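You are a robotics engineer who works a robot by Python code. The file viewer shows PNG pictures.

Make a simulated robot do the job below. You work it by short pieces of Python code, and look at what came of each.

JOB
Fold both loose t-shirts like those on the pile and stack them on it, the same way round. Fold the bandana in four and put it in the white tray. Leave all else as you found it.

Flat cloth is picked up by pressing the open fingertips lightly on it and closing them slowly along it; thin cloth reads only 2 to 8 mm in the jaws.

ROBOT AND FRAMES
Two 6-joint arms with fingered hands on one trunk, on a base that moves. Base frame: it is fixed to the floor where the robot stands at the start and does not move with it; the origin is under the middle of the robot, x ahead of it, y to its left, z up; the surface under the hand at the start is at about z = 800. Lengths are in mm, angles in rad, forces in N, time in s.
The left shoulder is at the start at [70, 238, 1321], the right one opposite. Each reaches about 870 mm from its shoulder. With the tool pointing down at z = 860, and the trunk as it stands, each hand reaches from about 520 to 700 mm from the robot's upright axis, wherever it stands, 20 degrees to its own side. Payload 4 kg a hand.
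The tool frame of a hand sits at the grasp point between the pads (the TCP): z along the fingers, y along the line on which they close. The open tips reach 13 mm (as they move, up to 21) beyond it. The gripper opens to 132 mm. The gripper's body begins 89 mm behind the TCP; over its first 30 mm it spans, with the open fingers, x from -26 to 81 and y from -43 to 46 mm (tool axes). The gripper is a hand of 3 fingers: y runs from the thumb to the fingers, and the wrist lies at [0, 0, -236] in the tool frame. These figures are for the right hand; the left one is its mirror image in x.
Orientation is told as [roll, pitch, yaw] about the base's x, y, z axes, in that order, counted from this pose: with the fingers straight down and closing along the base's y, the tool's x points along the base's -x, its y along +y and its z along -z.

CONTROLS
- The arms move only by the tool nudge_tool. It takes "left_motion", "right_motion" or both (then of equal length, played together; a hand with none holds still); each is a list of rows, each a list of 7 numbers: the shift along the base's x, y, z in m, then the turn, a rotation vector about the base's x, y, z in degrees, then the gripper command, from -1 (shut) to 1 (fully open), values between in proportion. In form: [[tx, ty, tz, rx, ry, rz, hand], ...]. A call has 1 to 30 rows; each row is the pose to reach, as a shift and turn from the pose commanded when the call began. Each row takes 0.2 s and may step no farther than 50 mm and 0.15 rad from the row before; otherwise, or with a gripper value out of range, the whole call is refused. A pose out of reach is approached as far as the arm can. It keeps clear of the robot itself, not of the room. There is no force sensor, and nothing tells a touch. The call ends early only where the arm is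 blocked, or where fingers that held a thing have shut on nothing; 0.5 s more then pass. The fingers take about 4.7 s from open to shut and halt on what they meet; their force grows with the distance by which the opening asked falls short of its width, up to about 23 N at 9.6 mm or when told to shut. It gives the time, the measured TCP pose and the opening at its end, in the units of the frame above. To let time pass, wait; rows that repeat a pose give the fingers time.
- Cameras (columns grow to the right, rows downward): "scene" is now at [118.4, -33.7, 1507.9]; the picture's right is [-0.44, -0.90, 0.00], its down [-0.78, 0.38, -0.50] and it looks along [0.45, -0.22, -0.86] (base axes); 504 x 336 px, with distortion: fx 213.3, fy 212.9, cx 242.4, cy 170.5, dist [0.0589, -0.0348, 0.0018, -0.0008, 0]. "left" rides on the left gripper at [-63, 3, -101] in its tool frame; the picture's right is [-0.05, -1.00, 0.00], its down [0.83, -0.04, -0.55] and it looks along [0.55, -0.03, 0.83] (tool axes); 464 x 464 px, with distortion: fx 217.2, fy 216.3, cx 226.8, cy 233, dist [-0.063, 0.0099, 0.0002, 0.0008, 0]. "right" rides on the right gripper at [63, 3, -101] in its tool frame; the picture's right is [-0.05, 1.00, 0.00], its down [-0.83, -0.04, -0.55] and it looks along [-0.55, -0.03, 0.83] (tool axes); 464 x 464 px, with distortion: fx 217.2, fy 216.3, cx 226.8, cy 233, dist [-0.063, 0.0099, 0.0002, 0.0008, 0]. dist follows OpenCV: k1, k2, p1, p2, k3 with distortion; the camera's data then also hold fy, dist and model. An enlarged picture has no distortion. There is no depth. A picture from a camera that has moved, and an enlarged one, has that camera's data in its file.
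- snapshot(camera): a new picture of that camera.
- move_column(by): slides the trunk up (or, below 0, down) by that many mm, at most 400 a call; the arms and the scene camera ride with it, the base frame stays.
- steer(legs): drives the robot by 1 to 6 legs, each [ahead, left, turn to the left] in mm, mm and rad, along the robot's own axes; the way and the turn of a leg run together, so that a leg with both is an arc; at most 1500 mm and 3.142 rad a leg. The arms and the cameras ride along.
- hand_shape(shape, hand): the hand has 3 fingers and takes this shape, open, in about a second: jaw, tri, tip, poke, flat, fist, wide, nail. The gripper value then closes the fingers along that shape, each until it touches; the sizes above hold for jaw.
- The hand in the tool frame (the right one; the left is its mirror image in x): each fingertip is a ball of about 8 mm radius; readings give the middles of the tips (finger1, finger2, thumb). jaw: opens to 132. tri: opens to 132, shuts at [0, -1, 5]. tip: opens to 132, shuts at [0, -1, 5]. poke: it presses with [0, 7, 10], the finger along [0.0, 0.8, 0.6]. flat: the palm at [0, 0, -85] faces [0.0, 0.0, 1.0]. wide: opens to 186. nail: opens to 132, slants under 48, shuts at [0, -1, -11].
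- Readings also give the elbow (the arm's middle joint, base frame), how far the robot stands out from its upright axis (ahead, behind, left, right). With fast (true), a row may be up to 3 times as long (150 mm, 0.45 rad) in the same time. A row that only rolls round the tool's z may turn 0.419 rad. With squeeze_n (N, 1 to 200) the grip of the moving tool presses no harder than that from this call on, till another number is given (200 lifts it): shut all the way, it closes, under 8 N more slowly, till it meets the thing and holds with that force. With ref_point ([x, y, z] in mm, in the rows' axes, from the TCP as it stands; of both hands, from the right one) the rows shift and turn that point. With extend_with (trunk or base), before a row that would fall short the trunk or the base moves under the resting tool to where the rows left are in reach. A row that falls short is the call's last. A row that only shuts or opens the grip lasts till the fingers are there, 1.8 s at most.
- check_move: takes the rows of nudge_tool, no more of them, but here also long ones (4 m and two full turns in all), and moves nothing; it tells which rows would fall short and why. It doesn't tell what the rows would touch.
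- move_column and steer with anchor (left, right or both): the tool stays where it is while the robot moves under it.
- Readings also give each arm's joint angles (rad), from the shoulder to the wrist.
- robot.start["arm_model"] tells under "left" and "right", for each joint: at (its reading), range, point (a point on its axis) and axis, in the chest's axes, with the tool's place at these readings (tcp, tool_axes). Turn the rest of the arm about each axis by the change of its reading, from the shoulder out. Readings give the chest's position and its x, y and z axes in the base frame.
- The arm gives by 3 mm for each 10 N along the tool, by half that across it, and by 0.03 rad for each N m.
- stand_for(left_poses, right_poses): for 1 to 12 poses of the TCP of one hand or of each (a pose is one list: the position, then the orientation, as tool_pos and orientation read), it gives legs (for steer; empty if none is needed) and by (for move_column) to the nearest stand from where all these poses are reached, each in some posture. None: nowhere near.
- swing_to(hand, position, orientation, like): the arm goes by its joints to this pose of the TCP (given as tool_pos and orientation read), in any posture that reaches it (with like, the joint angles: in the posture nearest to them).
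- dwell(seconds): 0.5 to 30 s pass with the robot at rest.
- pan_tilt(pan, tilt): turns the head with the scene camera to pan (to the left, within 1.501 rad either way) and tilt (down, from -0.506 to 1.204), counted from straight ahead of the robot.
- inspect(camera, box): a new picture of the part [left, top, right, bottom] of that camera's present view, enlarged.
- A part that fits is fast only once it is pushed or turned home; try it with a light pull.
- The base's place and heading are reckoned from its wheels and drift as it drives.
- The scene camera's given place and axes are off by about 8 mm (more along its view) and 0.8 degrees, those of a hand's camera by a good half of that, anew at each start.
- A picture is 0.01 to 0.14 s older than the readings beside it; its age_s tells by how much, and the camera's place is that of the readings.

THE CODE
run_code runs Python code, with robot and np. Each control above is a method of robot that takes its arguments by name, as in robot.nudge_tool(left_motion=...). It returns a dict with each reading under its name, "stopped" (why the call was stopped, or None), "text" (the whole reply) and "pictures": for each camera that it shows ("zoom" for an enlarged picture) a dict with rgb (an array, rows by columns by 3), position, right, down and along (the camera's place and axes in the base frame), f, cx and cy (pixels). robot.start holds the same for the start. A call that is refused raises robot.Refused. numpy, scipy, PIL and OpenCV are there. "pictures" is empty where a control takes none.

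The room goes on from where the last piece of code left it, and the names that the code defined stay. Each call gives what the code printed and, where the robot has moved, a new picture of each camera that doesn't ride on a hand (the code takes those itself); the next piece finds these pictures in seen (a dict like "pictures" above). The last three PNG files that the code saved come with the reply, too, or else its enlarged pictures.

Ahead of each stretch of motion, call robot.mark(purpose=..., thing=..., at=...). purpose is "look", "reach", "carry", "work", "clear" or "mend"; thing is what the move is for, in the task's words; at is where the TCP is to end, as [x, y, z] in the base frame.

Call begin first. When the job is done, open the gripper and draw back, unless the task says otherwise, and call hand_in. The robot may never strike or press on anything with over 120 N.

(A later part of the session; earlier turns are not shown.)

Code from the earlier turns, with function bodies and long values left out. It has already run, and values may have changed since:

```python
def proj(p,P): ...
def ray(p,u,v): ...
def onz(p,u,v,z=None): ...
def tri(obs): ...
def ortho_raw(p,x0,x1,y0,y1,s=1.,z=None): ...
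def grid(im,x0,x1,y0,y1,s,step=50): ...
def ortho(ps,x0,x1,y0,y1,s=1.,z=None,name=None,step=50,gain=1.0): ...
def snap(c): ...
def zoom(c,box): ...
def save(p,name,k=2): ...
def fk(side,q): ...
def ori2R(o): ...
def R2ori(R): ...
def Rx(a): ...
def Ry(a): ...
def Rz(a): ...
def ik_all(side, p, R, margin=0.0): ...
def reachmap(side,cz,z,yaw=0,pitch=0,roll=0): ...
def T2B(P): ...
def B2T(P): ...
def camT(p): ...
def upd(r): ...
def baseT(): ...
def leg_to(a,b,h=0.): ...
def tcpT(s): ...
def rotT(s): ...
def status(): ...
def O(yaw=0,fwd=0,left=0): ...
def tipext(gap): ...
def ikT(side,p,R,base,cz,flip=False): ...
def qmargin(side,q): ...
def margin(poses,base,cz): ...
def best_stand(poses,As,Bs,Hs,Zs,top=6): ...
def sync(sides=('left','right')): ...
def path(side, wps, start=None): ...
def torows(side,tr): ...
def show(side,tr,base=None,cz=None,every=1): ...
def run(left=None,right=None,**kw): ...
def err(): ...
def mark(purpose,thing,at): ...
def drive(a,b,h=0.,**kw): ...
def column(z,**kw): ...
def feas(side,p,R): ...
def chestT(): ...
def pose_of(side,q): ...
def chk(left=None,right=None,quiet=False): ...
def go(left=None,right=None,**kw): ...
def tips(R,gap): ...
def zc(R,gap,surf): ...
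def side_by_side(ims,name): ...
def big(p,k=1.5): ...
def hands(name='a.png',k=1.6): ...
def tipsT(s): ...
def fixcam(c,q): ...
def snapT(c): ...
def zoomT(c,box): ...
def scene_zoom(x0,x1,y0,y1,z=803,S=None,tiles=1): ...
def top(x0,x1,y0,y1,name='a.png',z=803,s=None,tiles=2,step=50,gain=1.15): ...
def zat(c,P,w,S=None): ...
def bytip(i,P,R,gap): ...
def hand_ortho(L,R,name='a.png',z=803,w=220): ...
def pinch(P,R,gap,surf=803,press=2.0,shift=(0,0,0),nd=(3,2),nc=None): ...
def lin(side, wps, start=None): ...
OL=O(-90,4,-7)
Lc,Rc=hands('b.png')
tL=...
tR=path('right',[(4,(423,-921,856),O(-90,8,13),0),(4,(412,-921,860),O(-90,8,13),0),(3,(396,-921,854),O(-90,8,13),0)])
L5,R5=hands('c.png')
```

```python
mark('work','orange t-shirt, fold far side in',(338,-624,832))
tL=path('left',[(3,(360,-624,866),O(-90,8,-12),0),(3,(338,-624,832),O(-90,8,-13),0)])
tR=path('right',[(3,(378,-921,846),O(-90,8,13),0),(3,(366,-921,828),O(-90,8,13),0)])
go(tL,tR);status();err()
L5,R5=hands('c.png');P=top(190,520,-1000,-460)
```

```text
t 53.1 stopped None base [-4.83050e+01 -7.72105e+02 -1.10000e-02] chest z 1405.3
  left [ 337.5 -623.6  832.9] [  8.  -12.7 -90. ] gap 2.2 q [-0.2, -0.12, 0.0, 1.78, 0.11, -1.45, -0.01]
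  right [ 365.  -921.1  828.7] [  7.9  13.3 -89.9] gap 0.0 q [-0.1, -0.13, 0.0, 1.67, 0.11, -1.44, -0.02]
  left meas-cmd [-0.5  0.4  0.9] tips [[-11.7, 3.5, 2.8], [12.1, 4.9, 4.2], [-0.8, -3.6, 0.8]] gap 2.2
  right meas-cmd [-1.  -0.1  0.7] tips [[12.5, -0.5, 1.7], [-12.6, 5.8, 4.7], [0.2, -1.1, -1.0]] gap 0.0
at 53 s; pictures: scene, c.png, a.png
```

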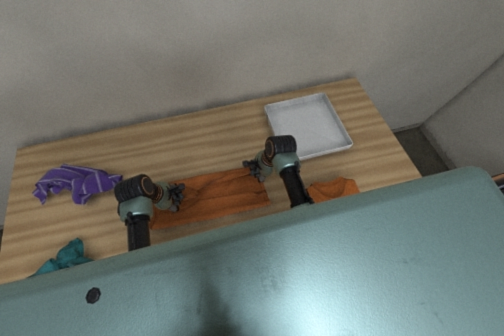

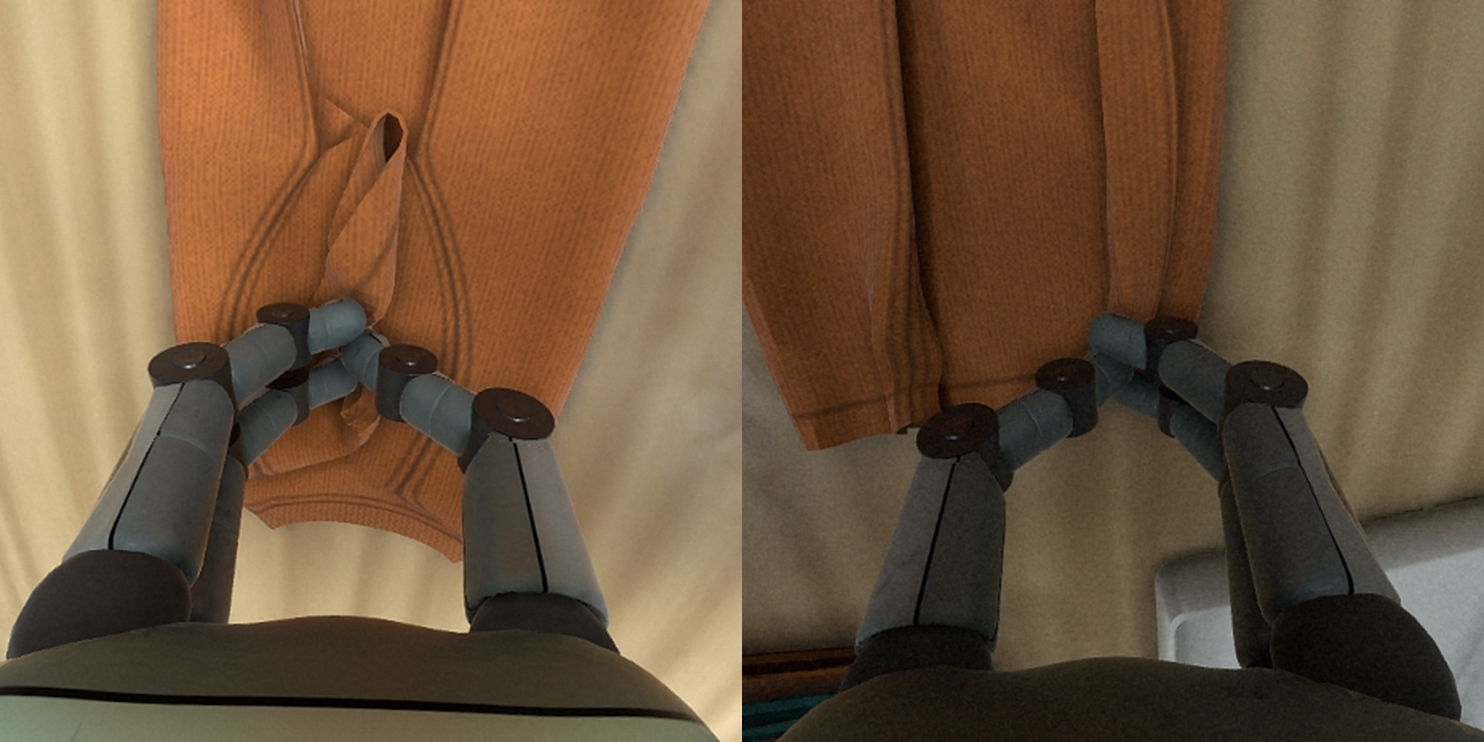

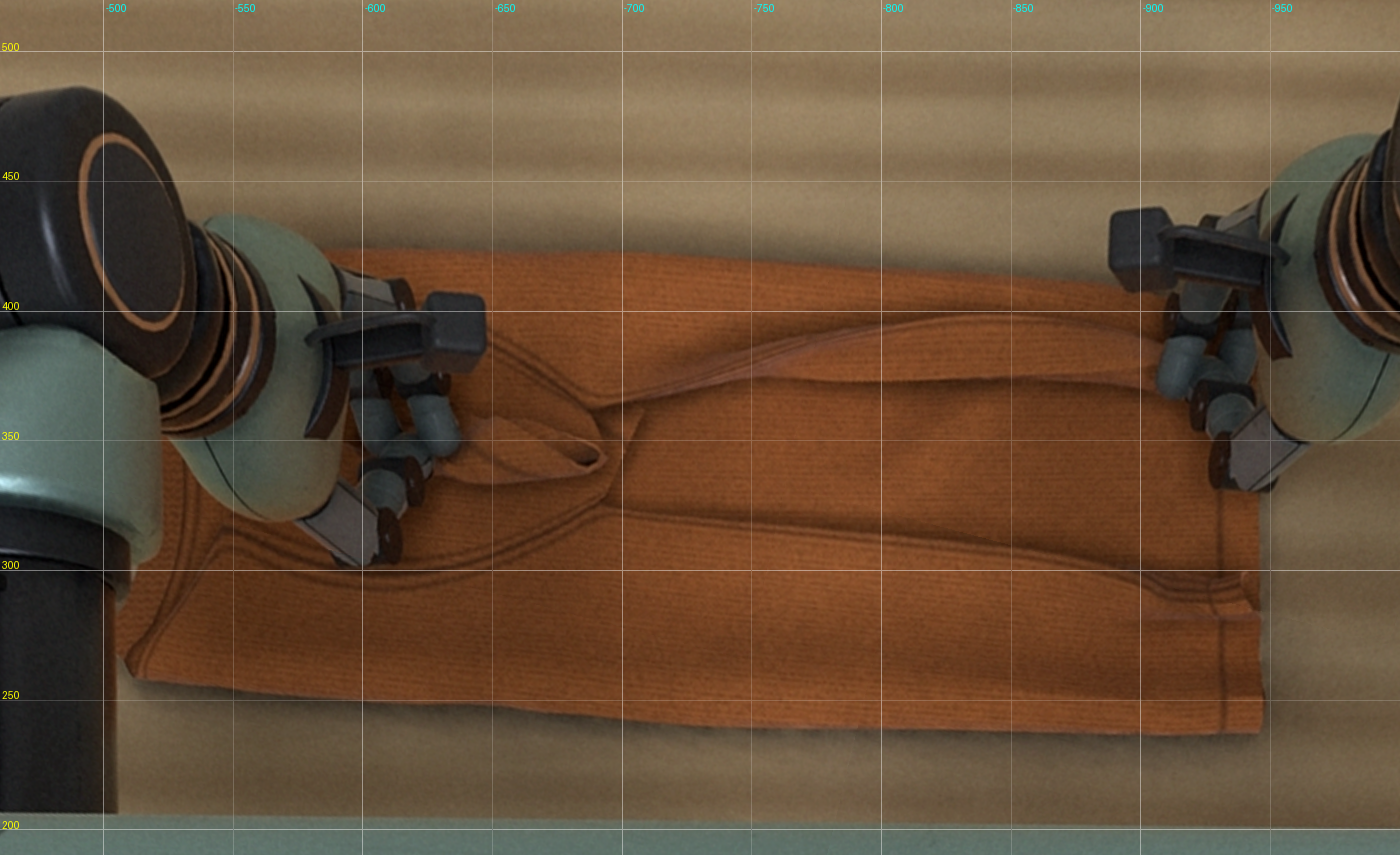

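```python
mark('work','orange t-shirt, smooth the folded side',(250,-620,870))
A=O(-90,-4,-13);B=O(-90,-4,14);B1=O(-90,-5,17)
tL=path('left',[(8,(338,-624,834),O(-90,2,-13),42),(2,bytip(1,(367,-614,823),A,42),A,42),(4,bytip(1,(315,-614,821.5),A,42),A,42),(3,bytip(1,(272,-612,824),A,42),A,42),(3,(246,-612,870),O(-90,4,-13),42)])
tR=path('right',[(8,(369,-921,836),O(-90,2,14),42),(2,bytip(1,(399,-925,825),B,42),B,42),(4,bytip(1,(365,-915,819.5),B1,42),B1,42),(3,bytip(1,(328,-912,820),B1,42),B1,42),(3,(298,-915,870),O(-90,4,17),42)])
show('left',tL,every=0);show('right',tR,every=0)
go(tL,tR);status()
L5,R5=hands('c.png');P=top(190,520,-1000,-460)
```

```text
left min margin 0.054 at 0 of 20
right min margin 0.029 at 17 of 20
t 58.4 stopped None base [-4.83050e+01 -7.72105e+02 -1.10000e-02] chest z 1405.3
  left [ 245.8 -611.9  870.6] [  4.  -12.8 -89.9] gap 41.8 q [-0.44, -0.11, 0.0, 2.1, 0.12, -1.59, -0.03]
  right [ 296.7 -915.4  871.1] [  4.1  17.1 -90. ] gap 42.8 q [-0.26, -0.13, 0.0, 1.95, 0.18, -1.62, -0.02]
at 58 s; pictures: scene, c.png, a.png
```

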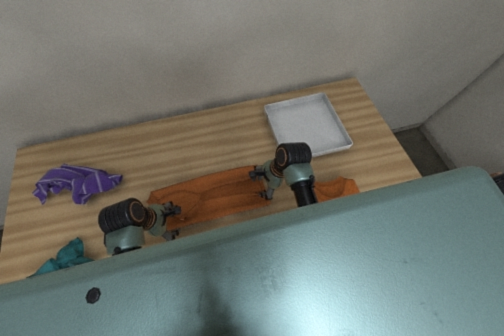

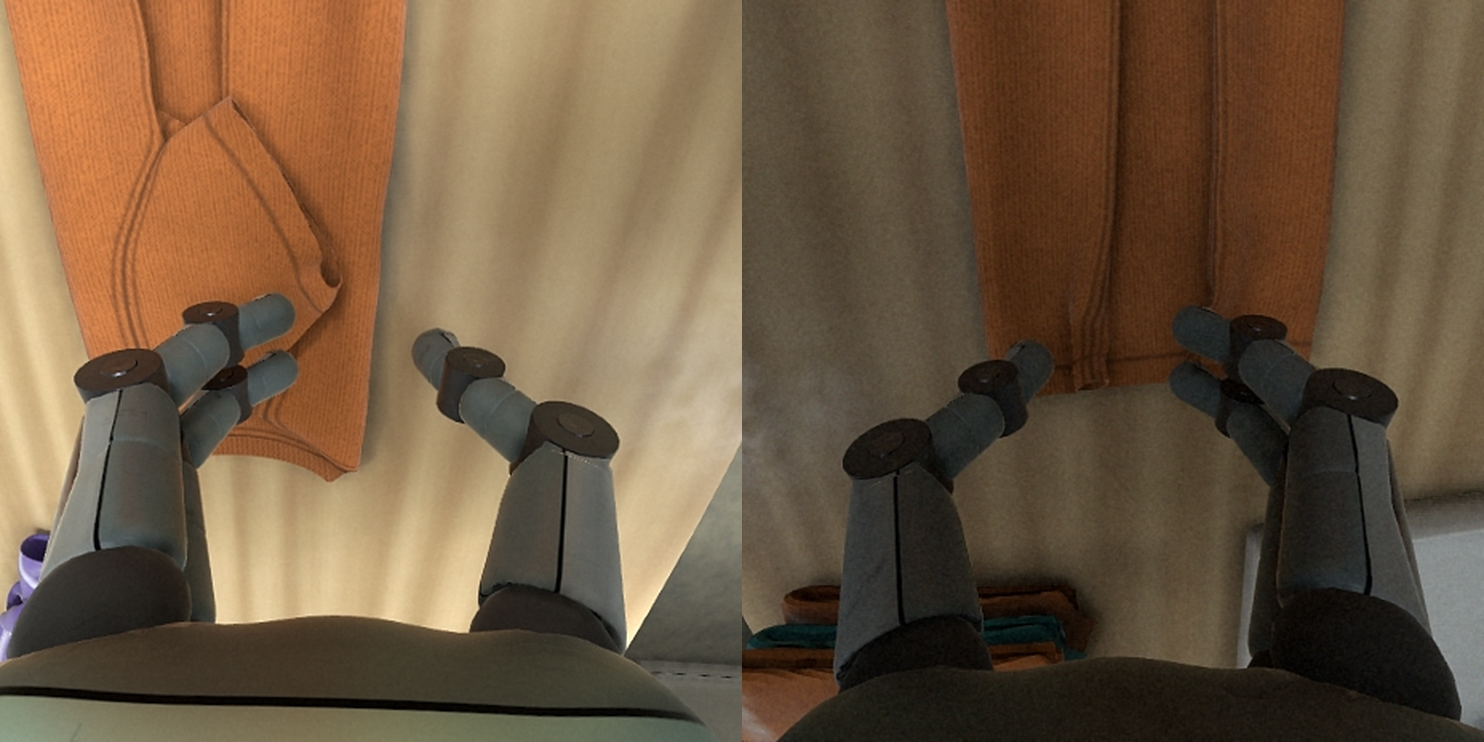

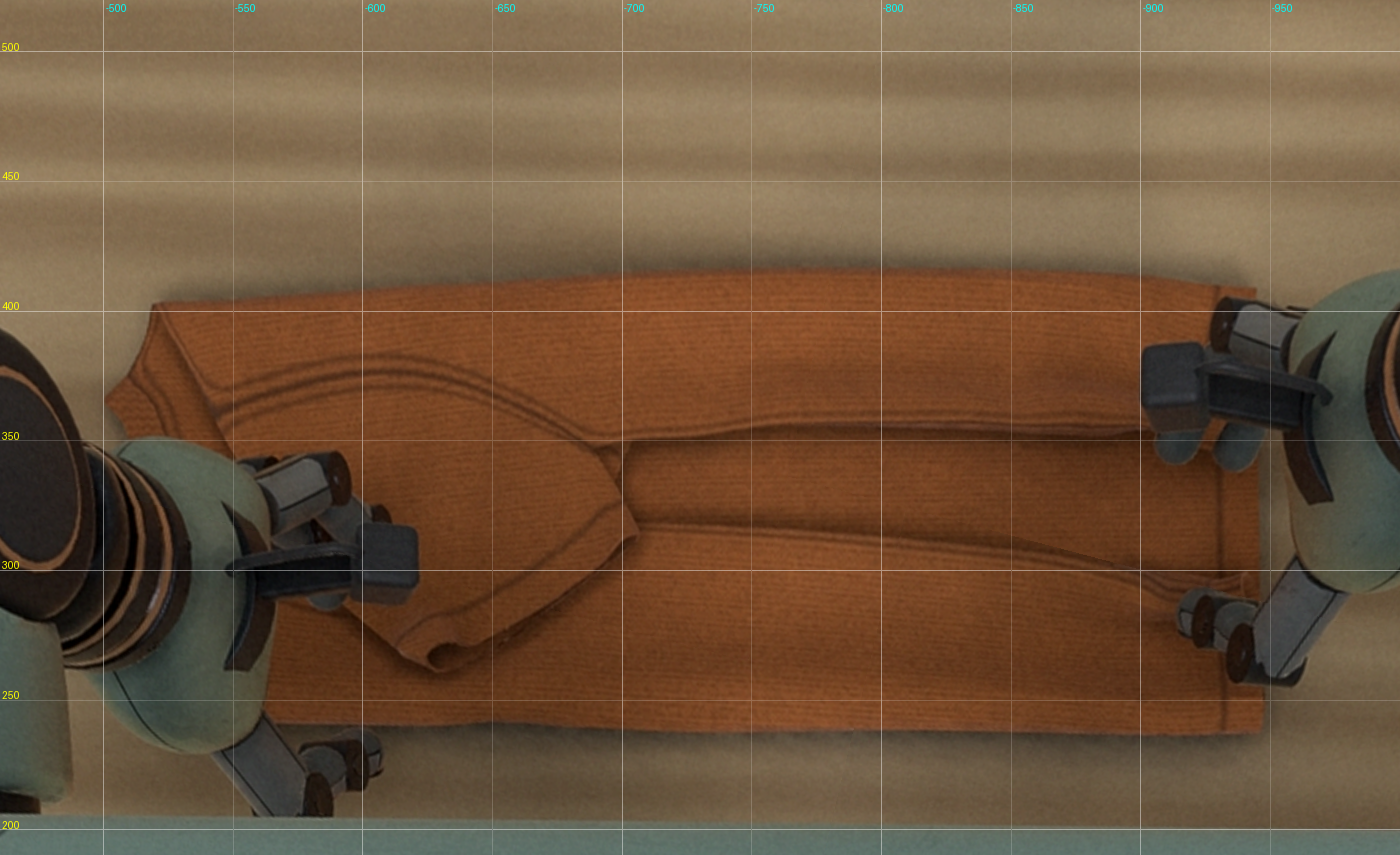

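```python
from scipy.optimize import minimize
def OH(h,yaw,fwd,left): return Rz(np.radians(h))@O(yaw,fwd,left)
def col_clear(base):
    pts=np.array([[-28,118,0],[-28,-118,0],[-200,118,0],[-200,-118,0]])@Rz(base[2]).T
    return -(base[0]+pts[:,0].max())
def need_tilt(side,p,base,cz,hd,fwd=7,m=0.015):
    sg=-1 if side=='left' else 1
    for t in range(0,60):
        R=OH(hd,-90,fwd,sg*t)
        if qmargin(side,ikT(side,p,R,base,cz))>=m: return t
    return 99
PL=(374,-918,818);PR=(266,-910,818)
res=[]
for h in (-25,-35,-45,-55):
    best=None
    for a in (-90,-110,-130,-150):
        if col_clear((a,0,np.radians(h)))<45: continue
        b0=-914+(320-a)*np.tan(np.radians(-h))
        for db in (-20,0,20,40):
            for cz in (1200,1250,1300,1350,1405,1450):
                base=(a,b0+db,np.radians(h))
                tl=need_tilt('left',PL,base,cz,h);tr=need_tilt('right',PR,base,cz,h)
                res.append((max(tl,tr),tl,tr,h,a,round(b0+db),cz))
res.sort()
for h in (-25,-35,-45,-55): print([r_ for r_ in res if r_[3]==h][:4])
```

```text
[(38, 32, 38, -25, -130, -704, 1450), (38, 38, 34, -25, -110, -693, 1450), (38, 38, 35, -25, -150, -675, 1405), (39, 34, 39, -25, -110, -713, 1450)]
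[(35, 35, 32, -35, -110, -593, 1405), (36, 30, 36, -35, -90, -627, 1450), (36, 36, 33, -35, -130, -579, 1350), (36, 36, 33, -35, -90, -607, 1405)]
[(32, 32, 31, -45, -130, -444, 1200), (33, 33, 32, -45, -110, -464, 1250), (35, 28, 35, -45, -130, -464, 1250), (35, 29, 35, -45, -110, -484, 1300)]
[(99, 99, 99, -55, -150, -263, 1200), (99, 99, 99, -55, -150, -263, 1250), (99, 99, 99, -55, -150, -263, 1300), (99, 99, 99, -55, -150, -263, 1350)]
at 58 s; pictures: none, as the robot has not moved
```

```python
from scipy.optimize import brentq
def level_R(h,tilt,g,dz=0.,fmax=16,yaw=-90):
    f=lambda fw:(lambda t:t[2,2]-t[:2,2].min()-dz)(tips(OH(h,yaw,fw,tilt),g))
    try: fw=brentq(f,-50,50)
    except ValueError: fw=fmax
    return OH(h,yaw,np.clip(fw,-fmax,fmax),tilt)
def pose_at(c,R,g,zb):
    t=tips(R,g);F=t[np.argmin(t[:2,2])];T=t[2];m=(F+T)/2
    return np.array([c[0]-m[0],c[1]-m[1],zb+8-min(F[2],T[2])])
def open_pose(c,h,tilt,g,zb,dz=0.,fmax=16):
    R=level_R(h,tilt,g,dz,fmax);return pose_at(c,R,g,zb),R,g
def close_rows(c,h,tilt,g,zb,dz=0.,shift=(0,0),n=None,fmax=16,sink=0.5):
    n=n or int(np.ceil(g/4.2));out=[]
    for i in range(1,n+1):
        gi=g*(1-i/n);ge=max(gi,3);R=level_R(h,tilt,ge,dz*gi/g,fmax);ci=np.array(c[:2])+np.array(shift)*i/n
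        out.append((pose_at(ci,R,ge,zb-sink*i/n),R,gi))
    return out+[out[-1]]
def FT(p,R,g):
    t=tips(R,g)+p;return t.round(0).tolist()
HH=-35
mark('reach','orange t-shirt, hem corners',(322,-914,850))
drive(-110,-593,np.radians(HH));status()
cL=(378,-913);cR=(268,-912)
pL=open_pose(cL,HH,-36,38,845);pR=open_pose(cR,HH,34,38,845)
print(FT(*pL),FT(*pR))
tL=path('left',[(5,(300,-760,900),OH(HH,-90,7,-30),38),(6,*pL)]);tR=path('right',[(5,(185,-915,880),OH(HH,-90,7,28),38),(6,*pR)])
show('left',tL,every=0);show('right',tR,every=0);chk(tL,tR)
```

```text
t 60.6 stopped None base [-110.334 -589.541   -0.609] chest z 1405.3
  left [ 224.2 -625.8  870.2] [   4.   -12.8 -124.3] gap 41.8 q [-0.44, -0.12, 0.0, 2.1, 0.12, -1.59, -0.03]
  right [  95.  -904.7  870.6] [   4.    17.2 -124.4] gap 42.8 q [-0.26, -0.13, 0.0, 1.95, 0.18, -1.62, -0.02]
[[404.0, -923.0, 853.0], [393.0, -938.0, 867.0], [352.0, -903.0, 853.0]] [[298.0, -917.0, 866.0], [286.0, -934.0, 853.0], [250.0, -890.0, 853.0]]
left min margin 0.006 at 10 of 11
right min margin 0.016 at 10 of 11
every row is in reach
at 61 s; pictures: scene
```

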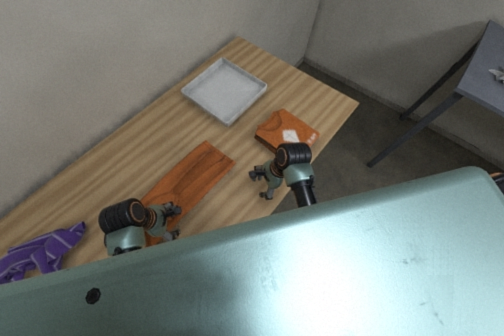

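```python
P=top(180,480,-1000,-620,z=807)
go(tL,tR);status()
L3,R3=hands('b.png');hand_ortho(L3,R3,'c.png',z=807)
```

```text
t 64.0 stopped None base [-110.427 -589.152   -0.609] chest z 1405.3
  left [ 376.  -913.3  859.7] [  10.3  -35.9 -125. ] gap 38.5 q [0.46, -0.16, 0.0, 0.92, 0.49, -1.18, -0.03]
  right [ 270.  -908.8  860.3] [   9.3   33.9 -125.1] gap 38.9 q [0.13, -0.16, 0.0, 1.4, 0.43, -1.36, 0.0]
at 64 s; pictures: scene, a.png, b.png, c.png
```

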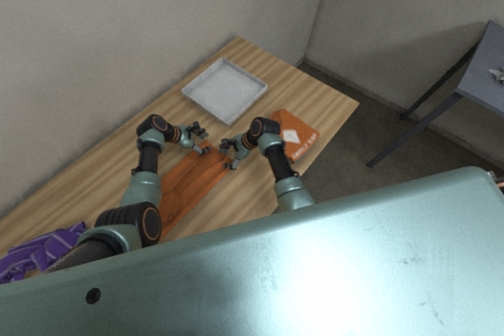

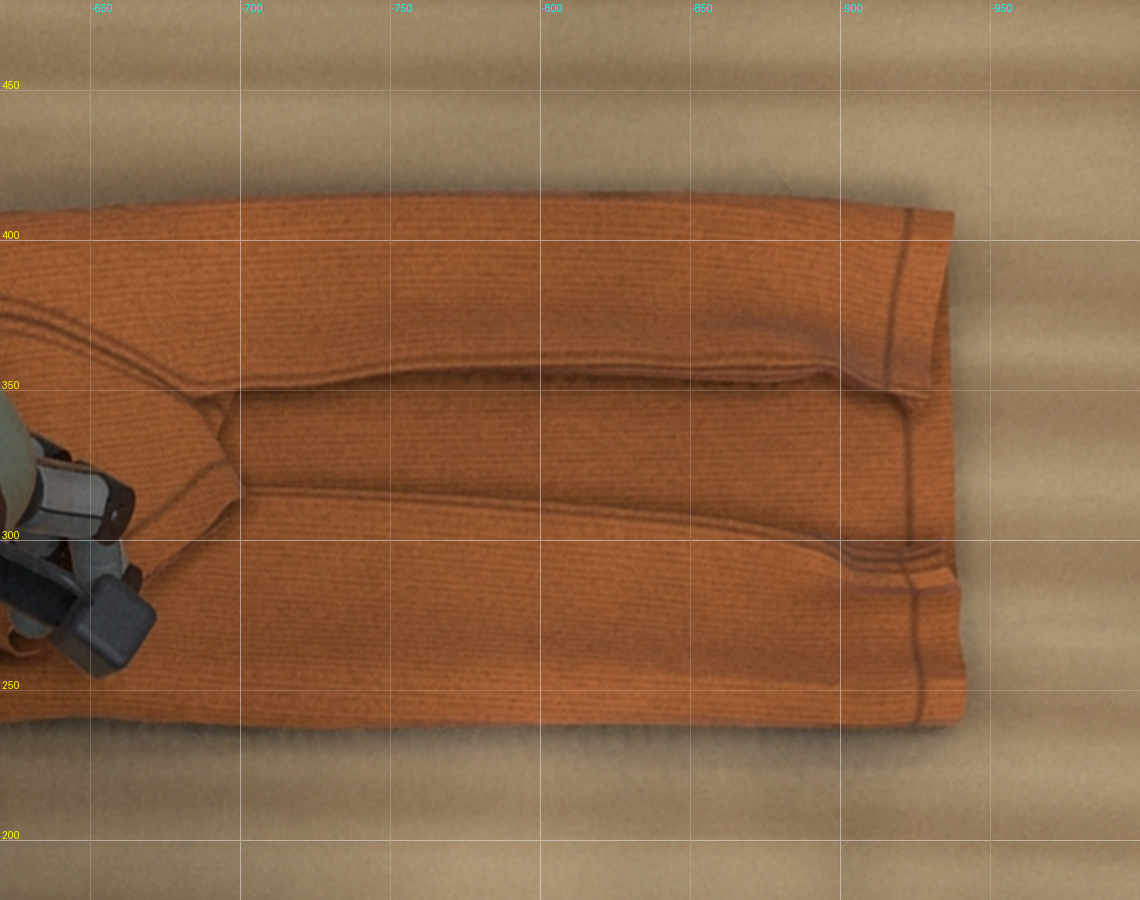

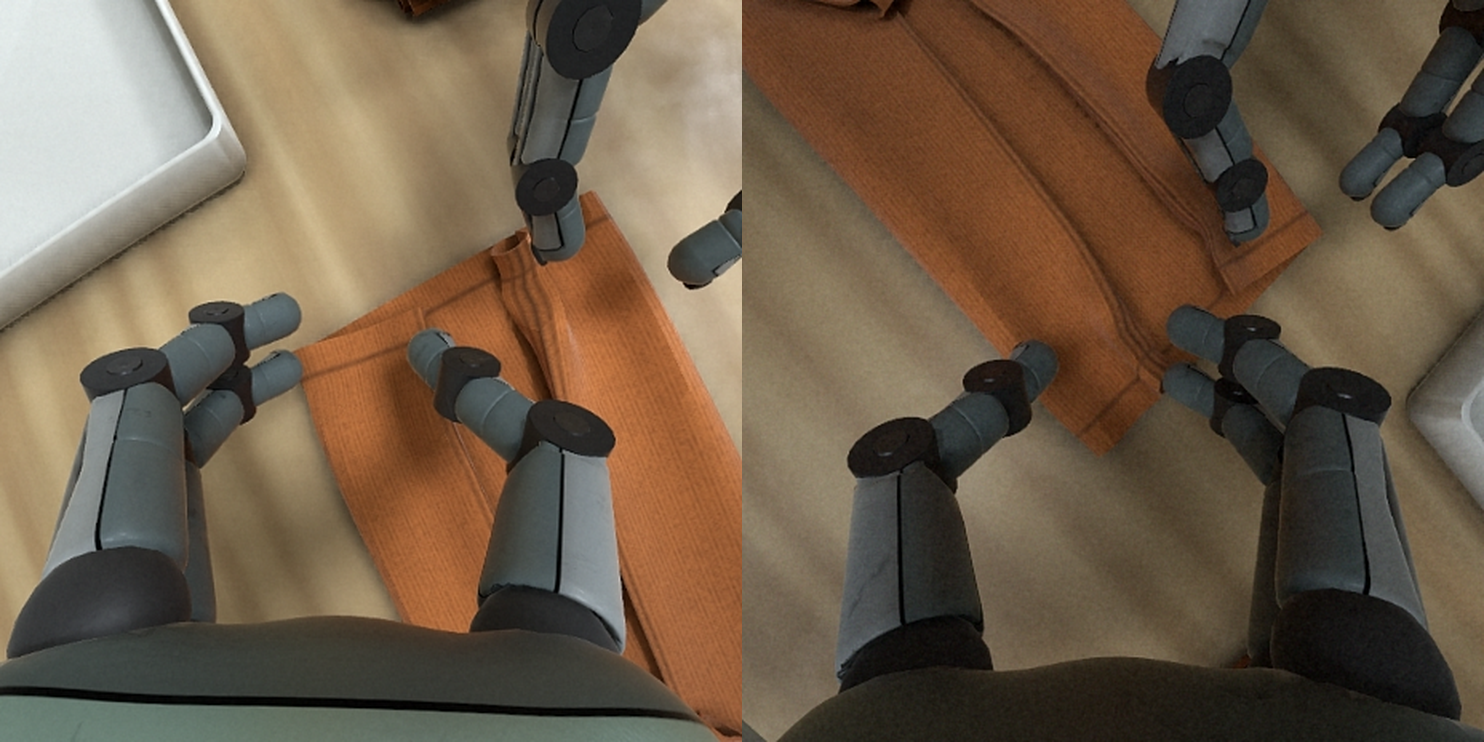

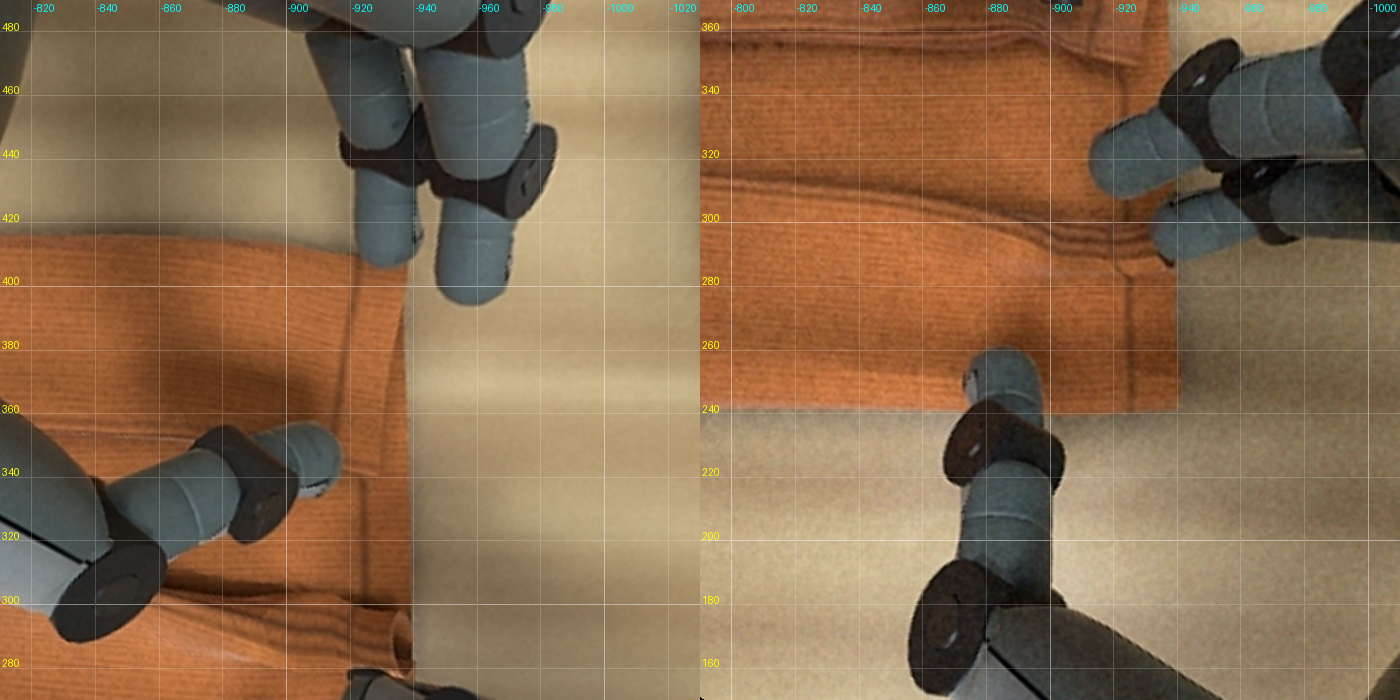

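```python
cL=(375,-910);cR=(270,-907)
def down_rows(side,c,h,tilt,g,zb,dz=0.,n=(3,2),fmax=16):
    p,R,_=open_pose(c,h,tilt,g,zb,dz,fmax)
    return lin(side,[(n[0],p+[0,0,9],R,g),(n[1],p,R,g)])
tL=down_rows('left',cL,HH,-36,38,802);tR=down_rows('right',cR,HH,34,38,802.5)
go(tL,tR);err();print(tipsT('left').round(1),tipsT('right').round(1))
tL=close_rows(cL,HH,-36,38,802);tR=close_rows(cR,HH,34,38,802.5)
go(tL,tR);status();err();print(tipsT('left').round(1),tipsT('right').round(1))
L3,R3=hands('b.png');P=top(180,480,-1000,-460,z=807)
```

```text
left meas-cmd [-0.5  1.2  2.2] tips [[-11.8, 26.8, 4.9], [12.2, 27.5, 5.0], [0.5, -27.1, 4.0]] gap 38.2
  right meas-cmd [1.5 0.9 2.5] tips [[11.4, 26.9, 5.0], [-12.1, 26.4, 4.8], [-0.3, -28.5, 4.3]] gap 38.9
[[ 389.9 -933.8  826.3]
 [ 401.6 -918.3  812.2]
 [ 349.  -899.4  812. ]] [[ 300.7 -911.7  826. ]
 [ 289.1 -927.3  813. ]
 [ 253.  -884.3  812.6]]
t 68.5 stopped None base [-110.404 -589.249   -0.609] chest z 1405.3
  left [ 373.6 -910.1  818.9] [  15.9  -36.1 -125.3] gap 9.7 q [0.42, -0.16, 0.0, 0.83, 0.55, -0.98, -0.12]
  right [ 272.3 -904.3  819.8] [  16.4   33.8 -124.6] gap 4.0 q [0.07, -0.17, 0.0, 1.32, 0.44, -1.12, -0.08]
  left meas-cmd [0.5 1.2 0.6] tips [[-11.8, 7.9, 3.4], [11.0, 10.0, 4.3], [0.7, -8.2, 1.9]] gap 9.7
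  right meas-cmd [1.5 0.2 1.3] tips [[12.5, 1.2, 0.9], [-11.8, 8.9, 3.8], [-0.2, -3.1, 0.3]] gap 4.0
[[ 374.6 -923.4  825. ]
 [ 387.  -909.8  811.3]
 [ 366.5 -907.4  815.2]] [[ 279.5 -896.3  826.3]
 [ 275.  -917.3  812.3]
 [ 270.2 -902.3  818.7]]
at 69 s; pictures: scene, b.png, a.png
```

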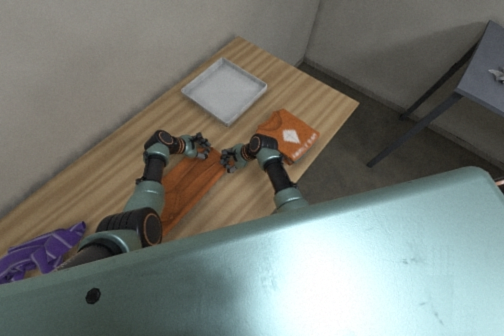

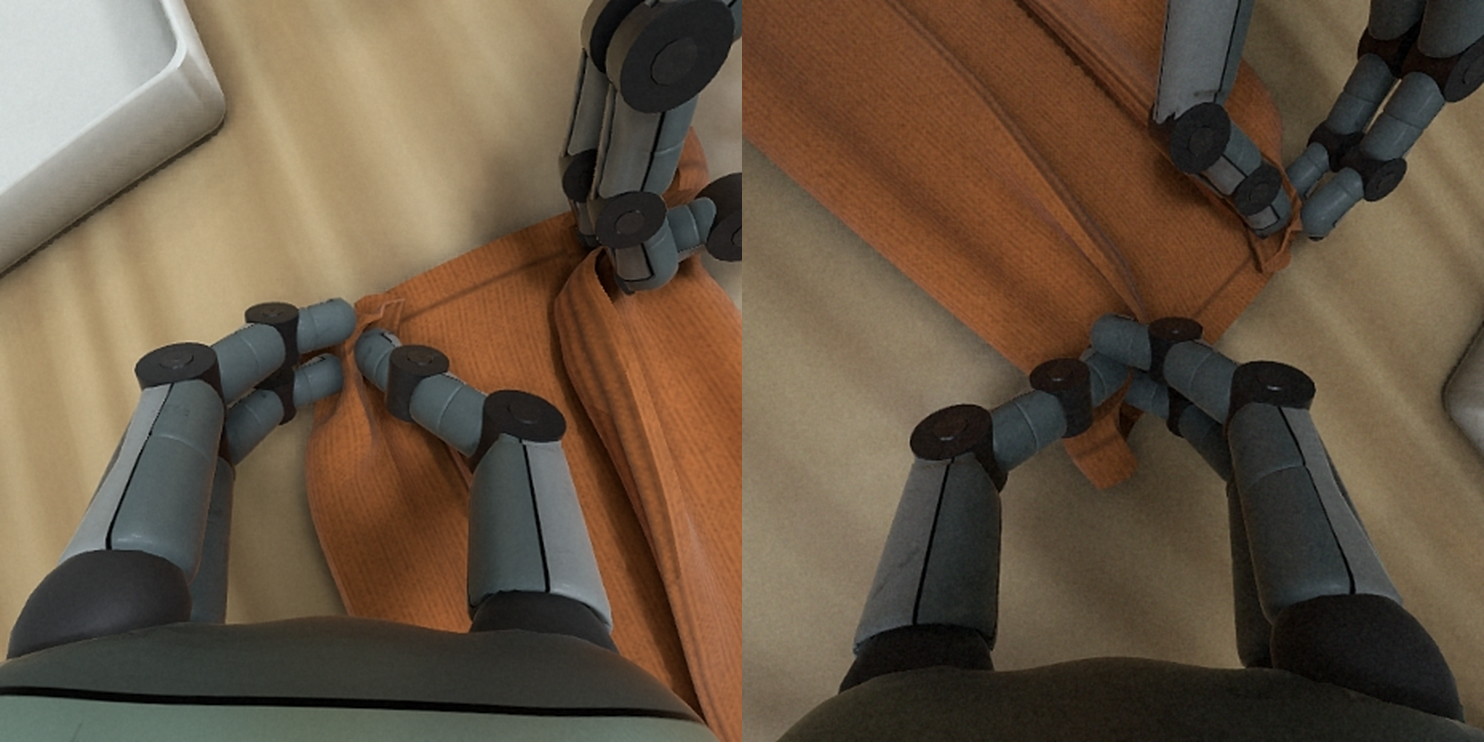

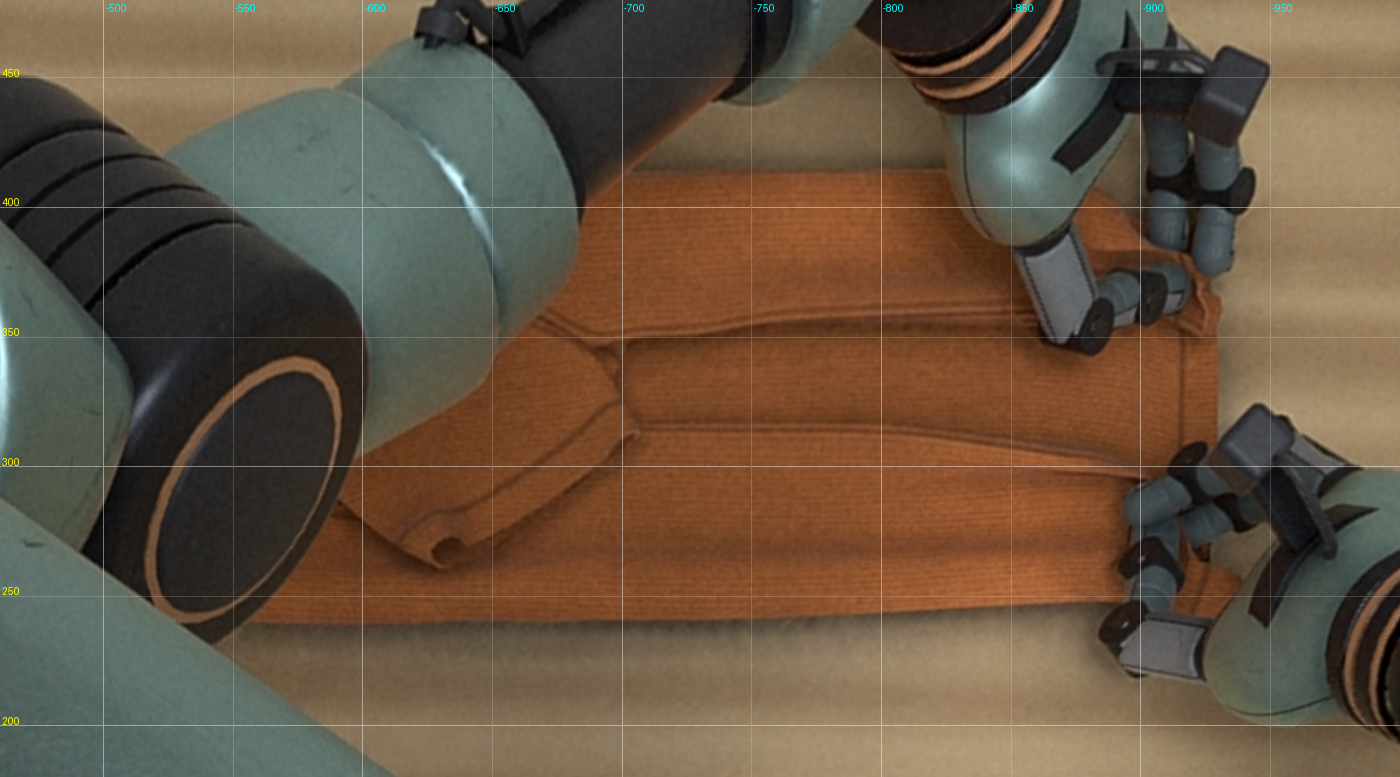

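```python
b=baseT()
for s,p in(('left',(375,-877,895)),('right',(270,-872,895)),('left',(375,-842,835)),('right',(270,-837,835))):
    print(s,[need_tilt(s,p,b,1405,HH,f) for f in (16,5,0)])
mark('work','orange t-shirt, fold hem up to the collar',(322,-525,836))
tL=path('left',[(3,(374,-903,856),OH(HH,-90,12,-36),0),(4,(375,-877,895),OH(HH,-90,6,-34),0)])
tR=path('right',[(3,(270,-898,856),OH(HH,-90,12,39),0),(4,(270,-872,895),OH(HH,-90,6,44),0)])
show('left',tL,every=0);show('right',tR,every=0)
go(tL,tR);status();err()
L3,R3=hands('b.png');save(zat('scene',(322,-800,830),500),'a.png',2.5)
```

```text
left [35, 31, 30]
right [48, 45, 43]
left [26, 23, 22]
right [55, 51, 49]
left min margin 0.007 at 0 of 7
right min margin 0.012 at 6 of 7
t 71.2 stopped None base [-110.427 -589.152   -0.609] chest z 1405.3
  left [ 374.7 -875.2  894.7] [   5.8  -34.  -124.9] gap 9.4 q [0.4, -0.13, 0.0, 1.16, 0.47, -1.43, 0.04]
  right [ 270.5 -870.5  894.8] [   6.2   43.8 -124.9] gap 2.9 q [0.1, -0.17, 0.0, 1.47, 0.6, -1.45, 0.01]
  left meas-cmd [-0.3  1.8 -0.3] tips [[-11.8, 7.9, 3.4], [11.7, 10.1, 2.5], [0.7, -8.2, 1.9]] gap 9.4
  right meas-cmd [ 0.5  1.5 -0.2] tips [[12.5, 1.2, 0.9], [-12.8, 7.6, 4.9], [-0.2, -3.1, 0.3]] gap 2.9
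at 71 s; pictures: scene, b.png, a.png
```

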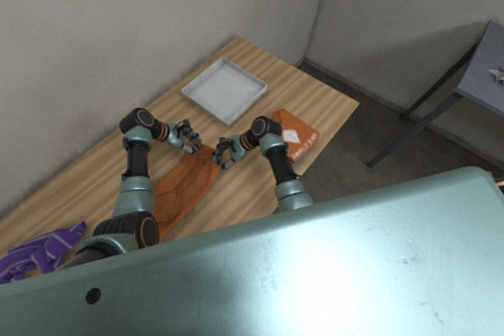

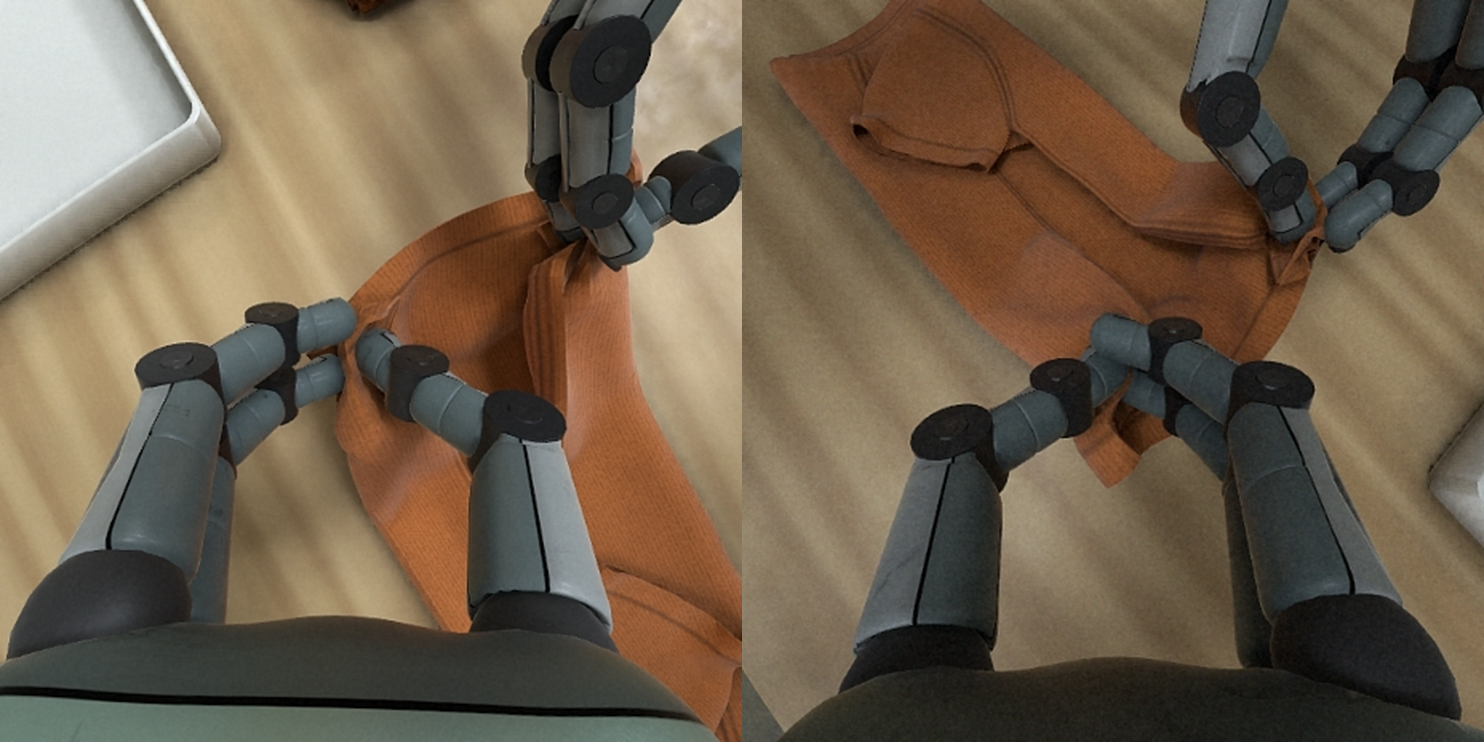

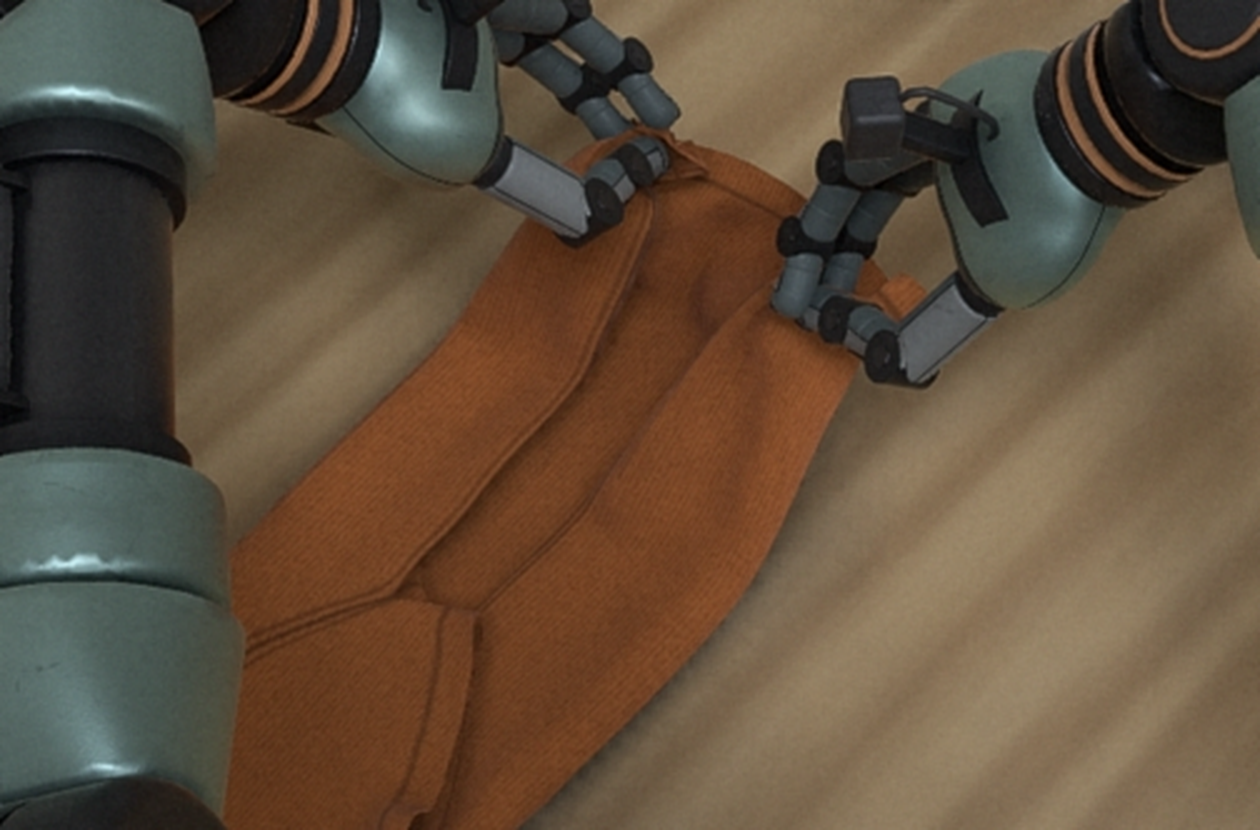

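```python
b=baseT()
for s,p in(('left',(375,-865,935)),('right',(270,-861,935))):
    print(s,[need_tilt(s,p,b,1405,HH,f) for f in (5,0,-8)])
tL=path('left',[(3,(375,-866,935),OH(HH,-90,0,-33),0)])
tR=path('right',[(3,(270,-862,935),OH(HH,-90,0,47),0)])
show('left',tL,every=0);show('right',tR,every=0)
go(tL,tR)
drive(b[0],b[1]+283,b[2]);status();err()
L3,R3=hands('b.png');P=top(180,480,-900,-400,z=807)
```

```text
left [31, 30, 27]
right [50, 48, 46]
left min margin 0.039 at 0 of 3
right min margin 0.012 at 2 of 3
t 74.1 stopped None base [-109.035 -293.356   -0.61 ] chest z 1405.3
  left [ 376.3 -564.8  935.7] [ 1.000e-01 -3.320e+01 -1.251e+02] gap 9.4 q [0.46, -0.12, 0.0, 1.2, 0.47, -1.62, 0.09]
  right [ 271.5 -561.3  935.8] [ 1.00e-01  4.69e+01 -1.25e+02] gap 2.5 q [0.16, -0.16, 0.0, 1.5, 0.66, -1.62, 0.08]
  left meas-cmd [0. 0. 0.] tips [[-11.8, 7.9, 3.4], [11.7, 10.1, 2.5], [0.7, -8.2, 1.9]] gap 9.4
  right meas-cmd [0. 0. 0.] tips [[12.5, 1.2, 0.9], [-12.8, 7.6, 4.9], [-0.2, -3.1, 0.3]] gap 2.5
at 75 s; pictures: scene, b.png, a.png
```

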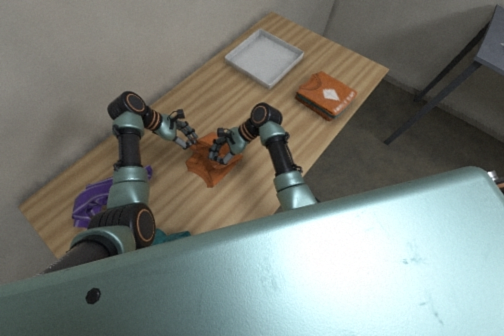

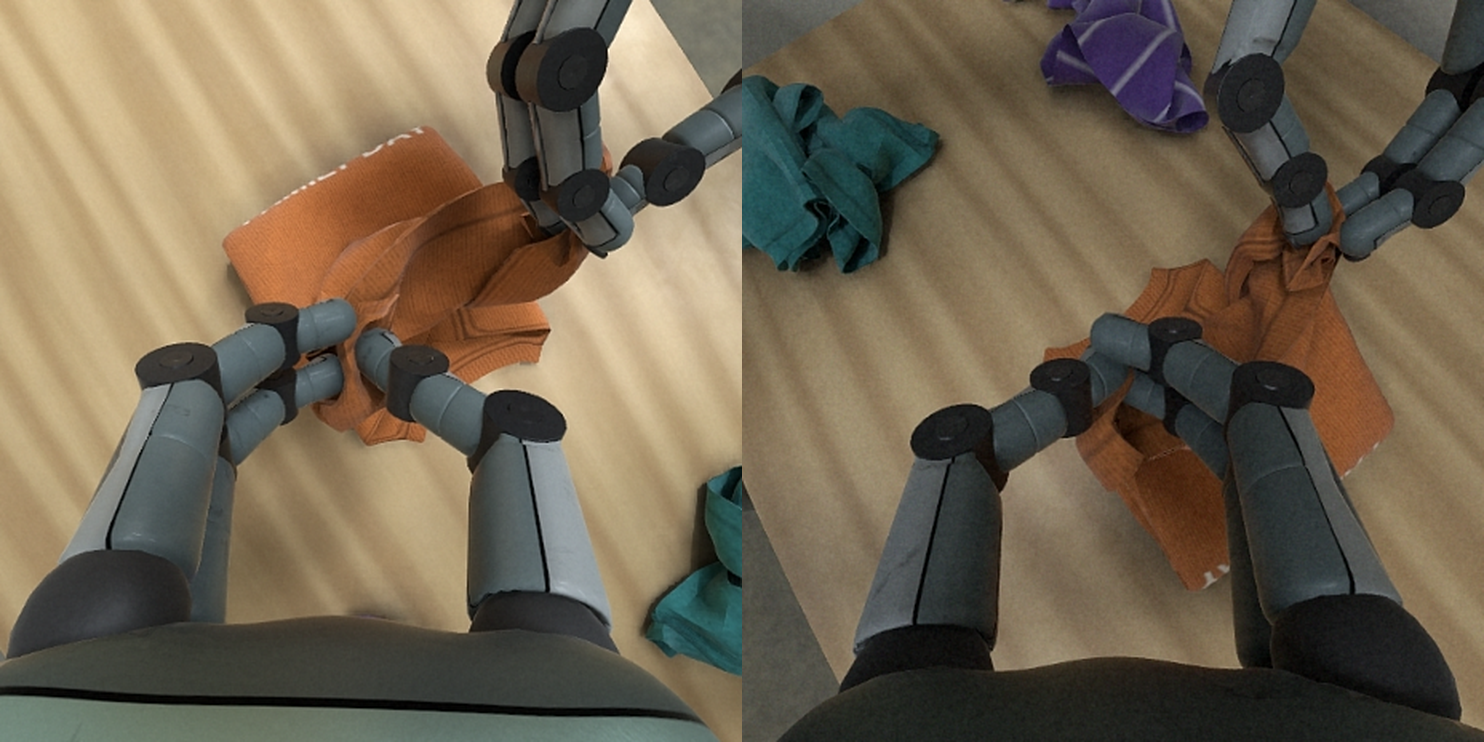

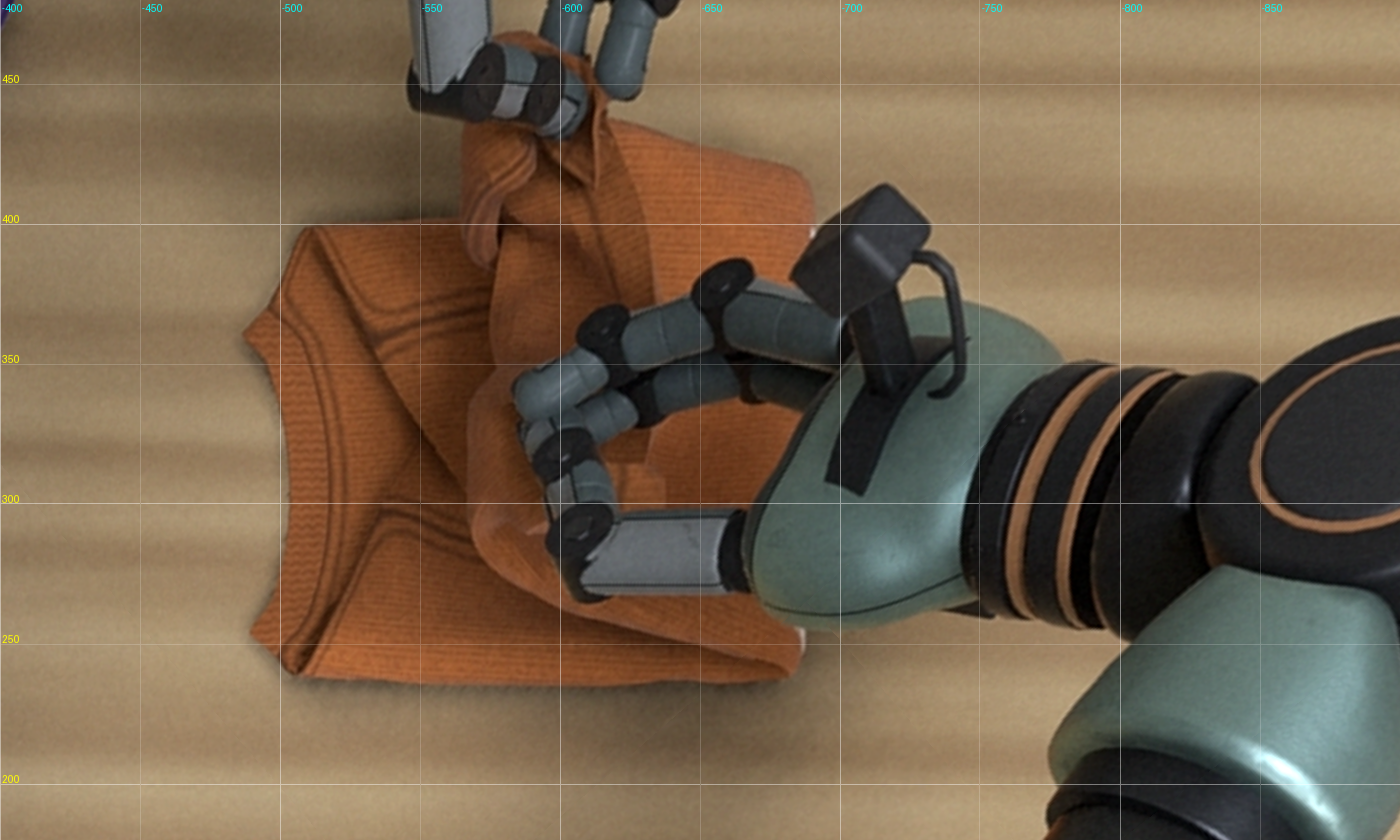

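```python
b=baseT()
tL=path('left',[(4,(375,-588,890),OH(HH,-90,0,-37),0)])
tR=path('right',[(4,(270,-585,890),OH(HH,-90,0,44),0)])
show('left',tL,every=0);show('right',tR,every=0)
go(tL,tR);err()
L3,R3=hands('b.png');P=top(180,480,-900,-400,z=807)
```

```text
left min margin 0.056 at 0 of 4
right min margin 0.011 at 0 of 4
  left meas-cmd [-0.6 -2.2 -0.5] tips [[-11.8, 7.9, 3.4], [11.7, 10.1, 2.5], [0.7, -8.2, 1.9]] gap 9.4
  right meas-cmd [-0.4 -2.4 -1.1] tips [[12.5, 1.2, 0.9], [-12.8, 7.6, 4.9], [-0.2, -3.1, 0.3]] gap 2.5
at 79 s; pictures: scene, b.png, a.png
```

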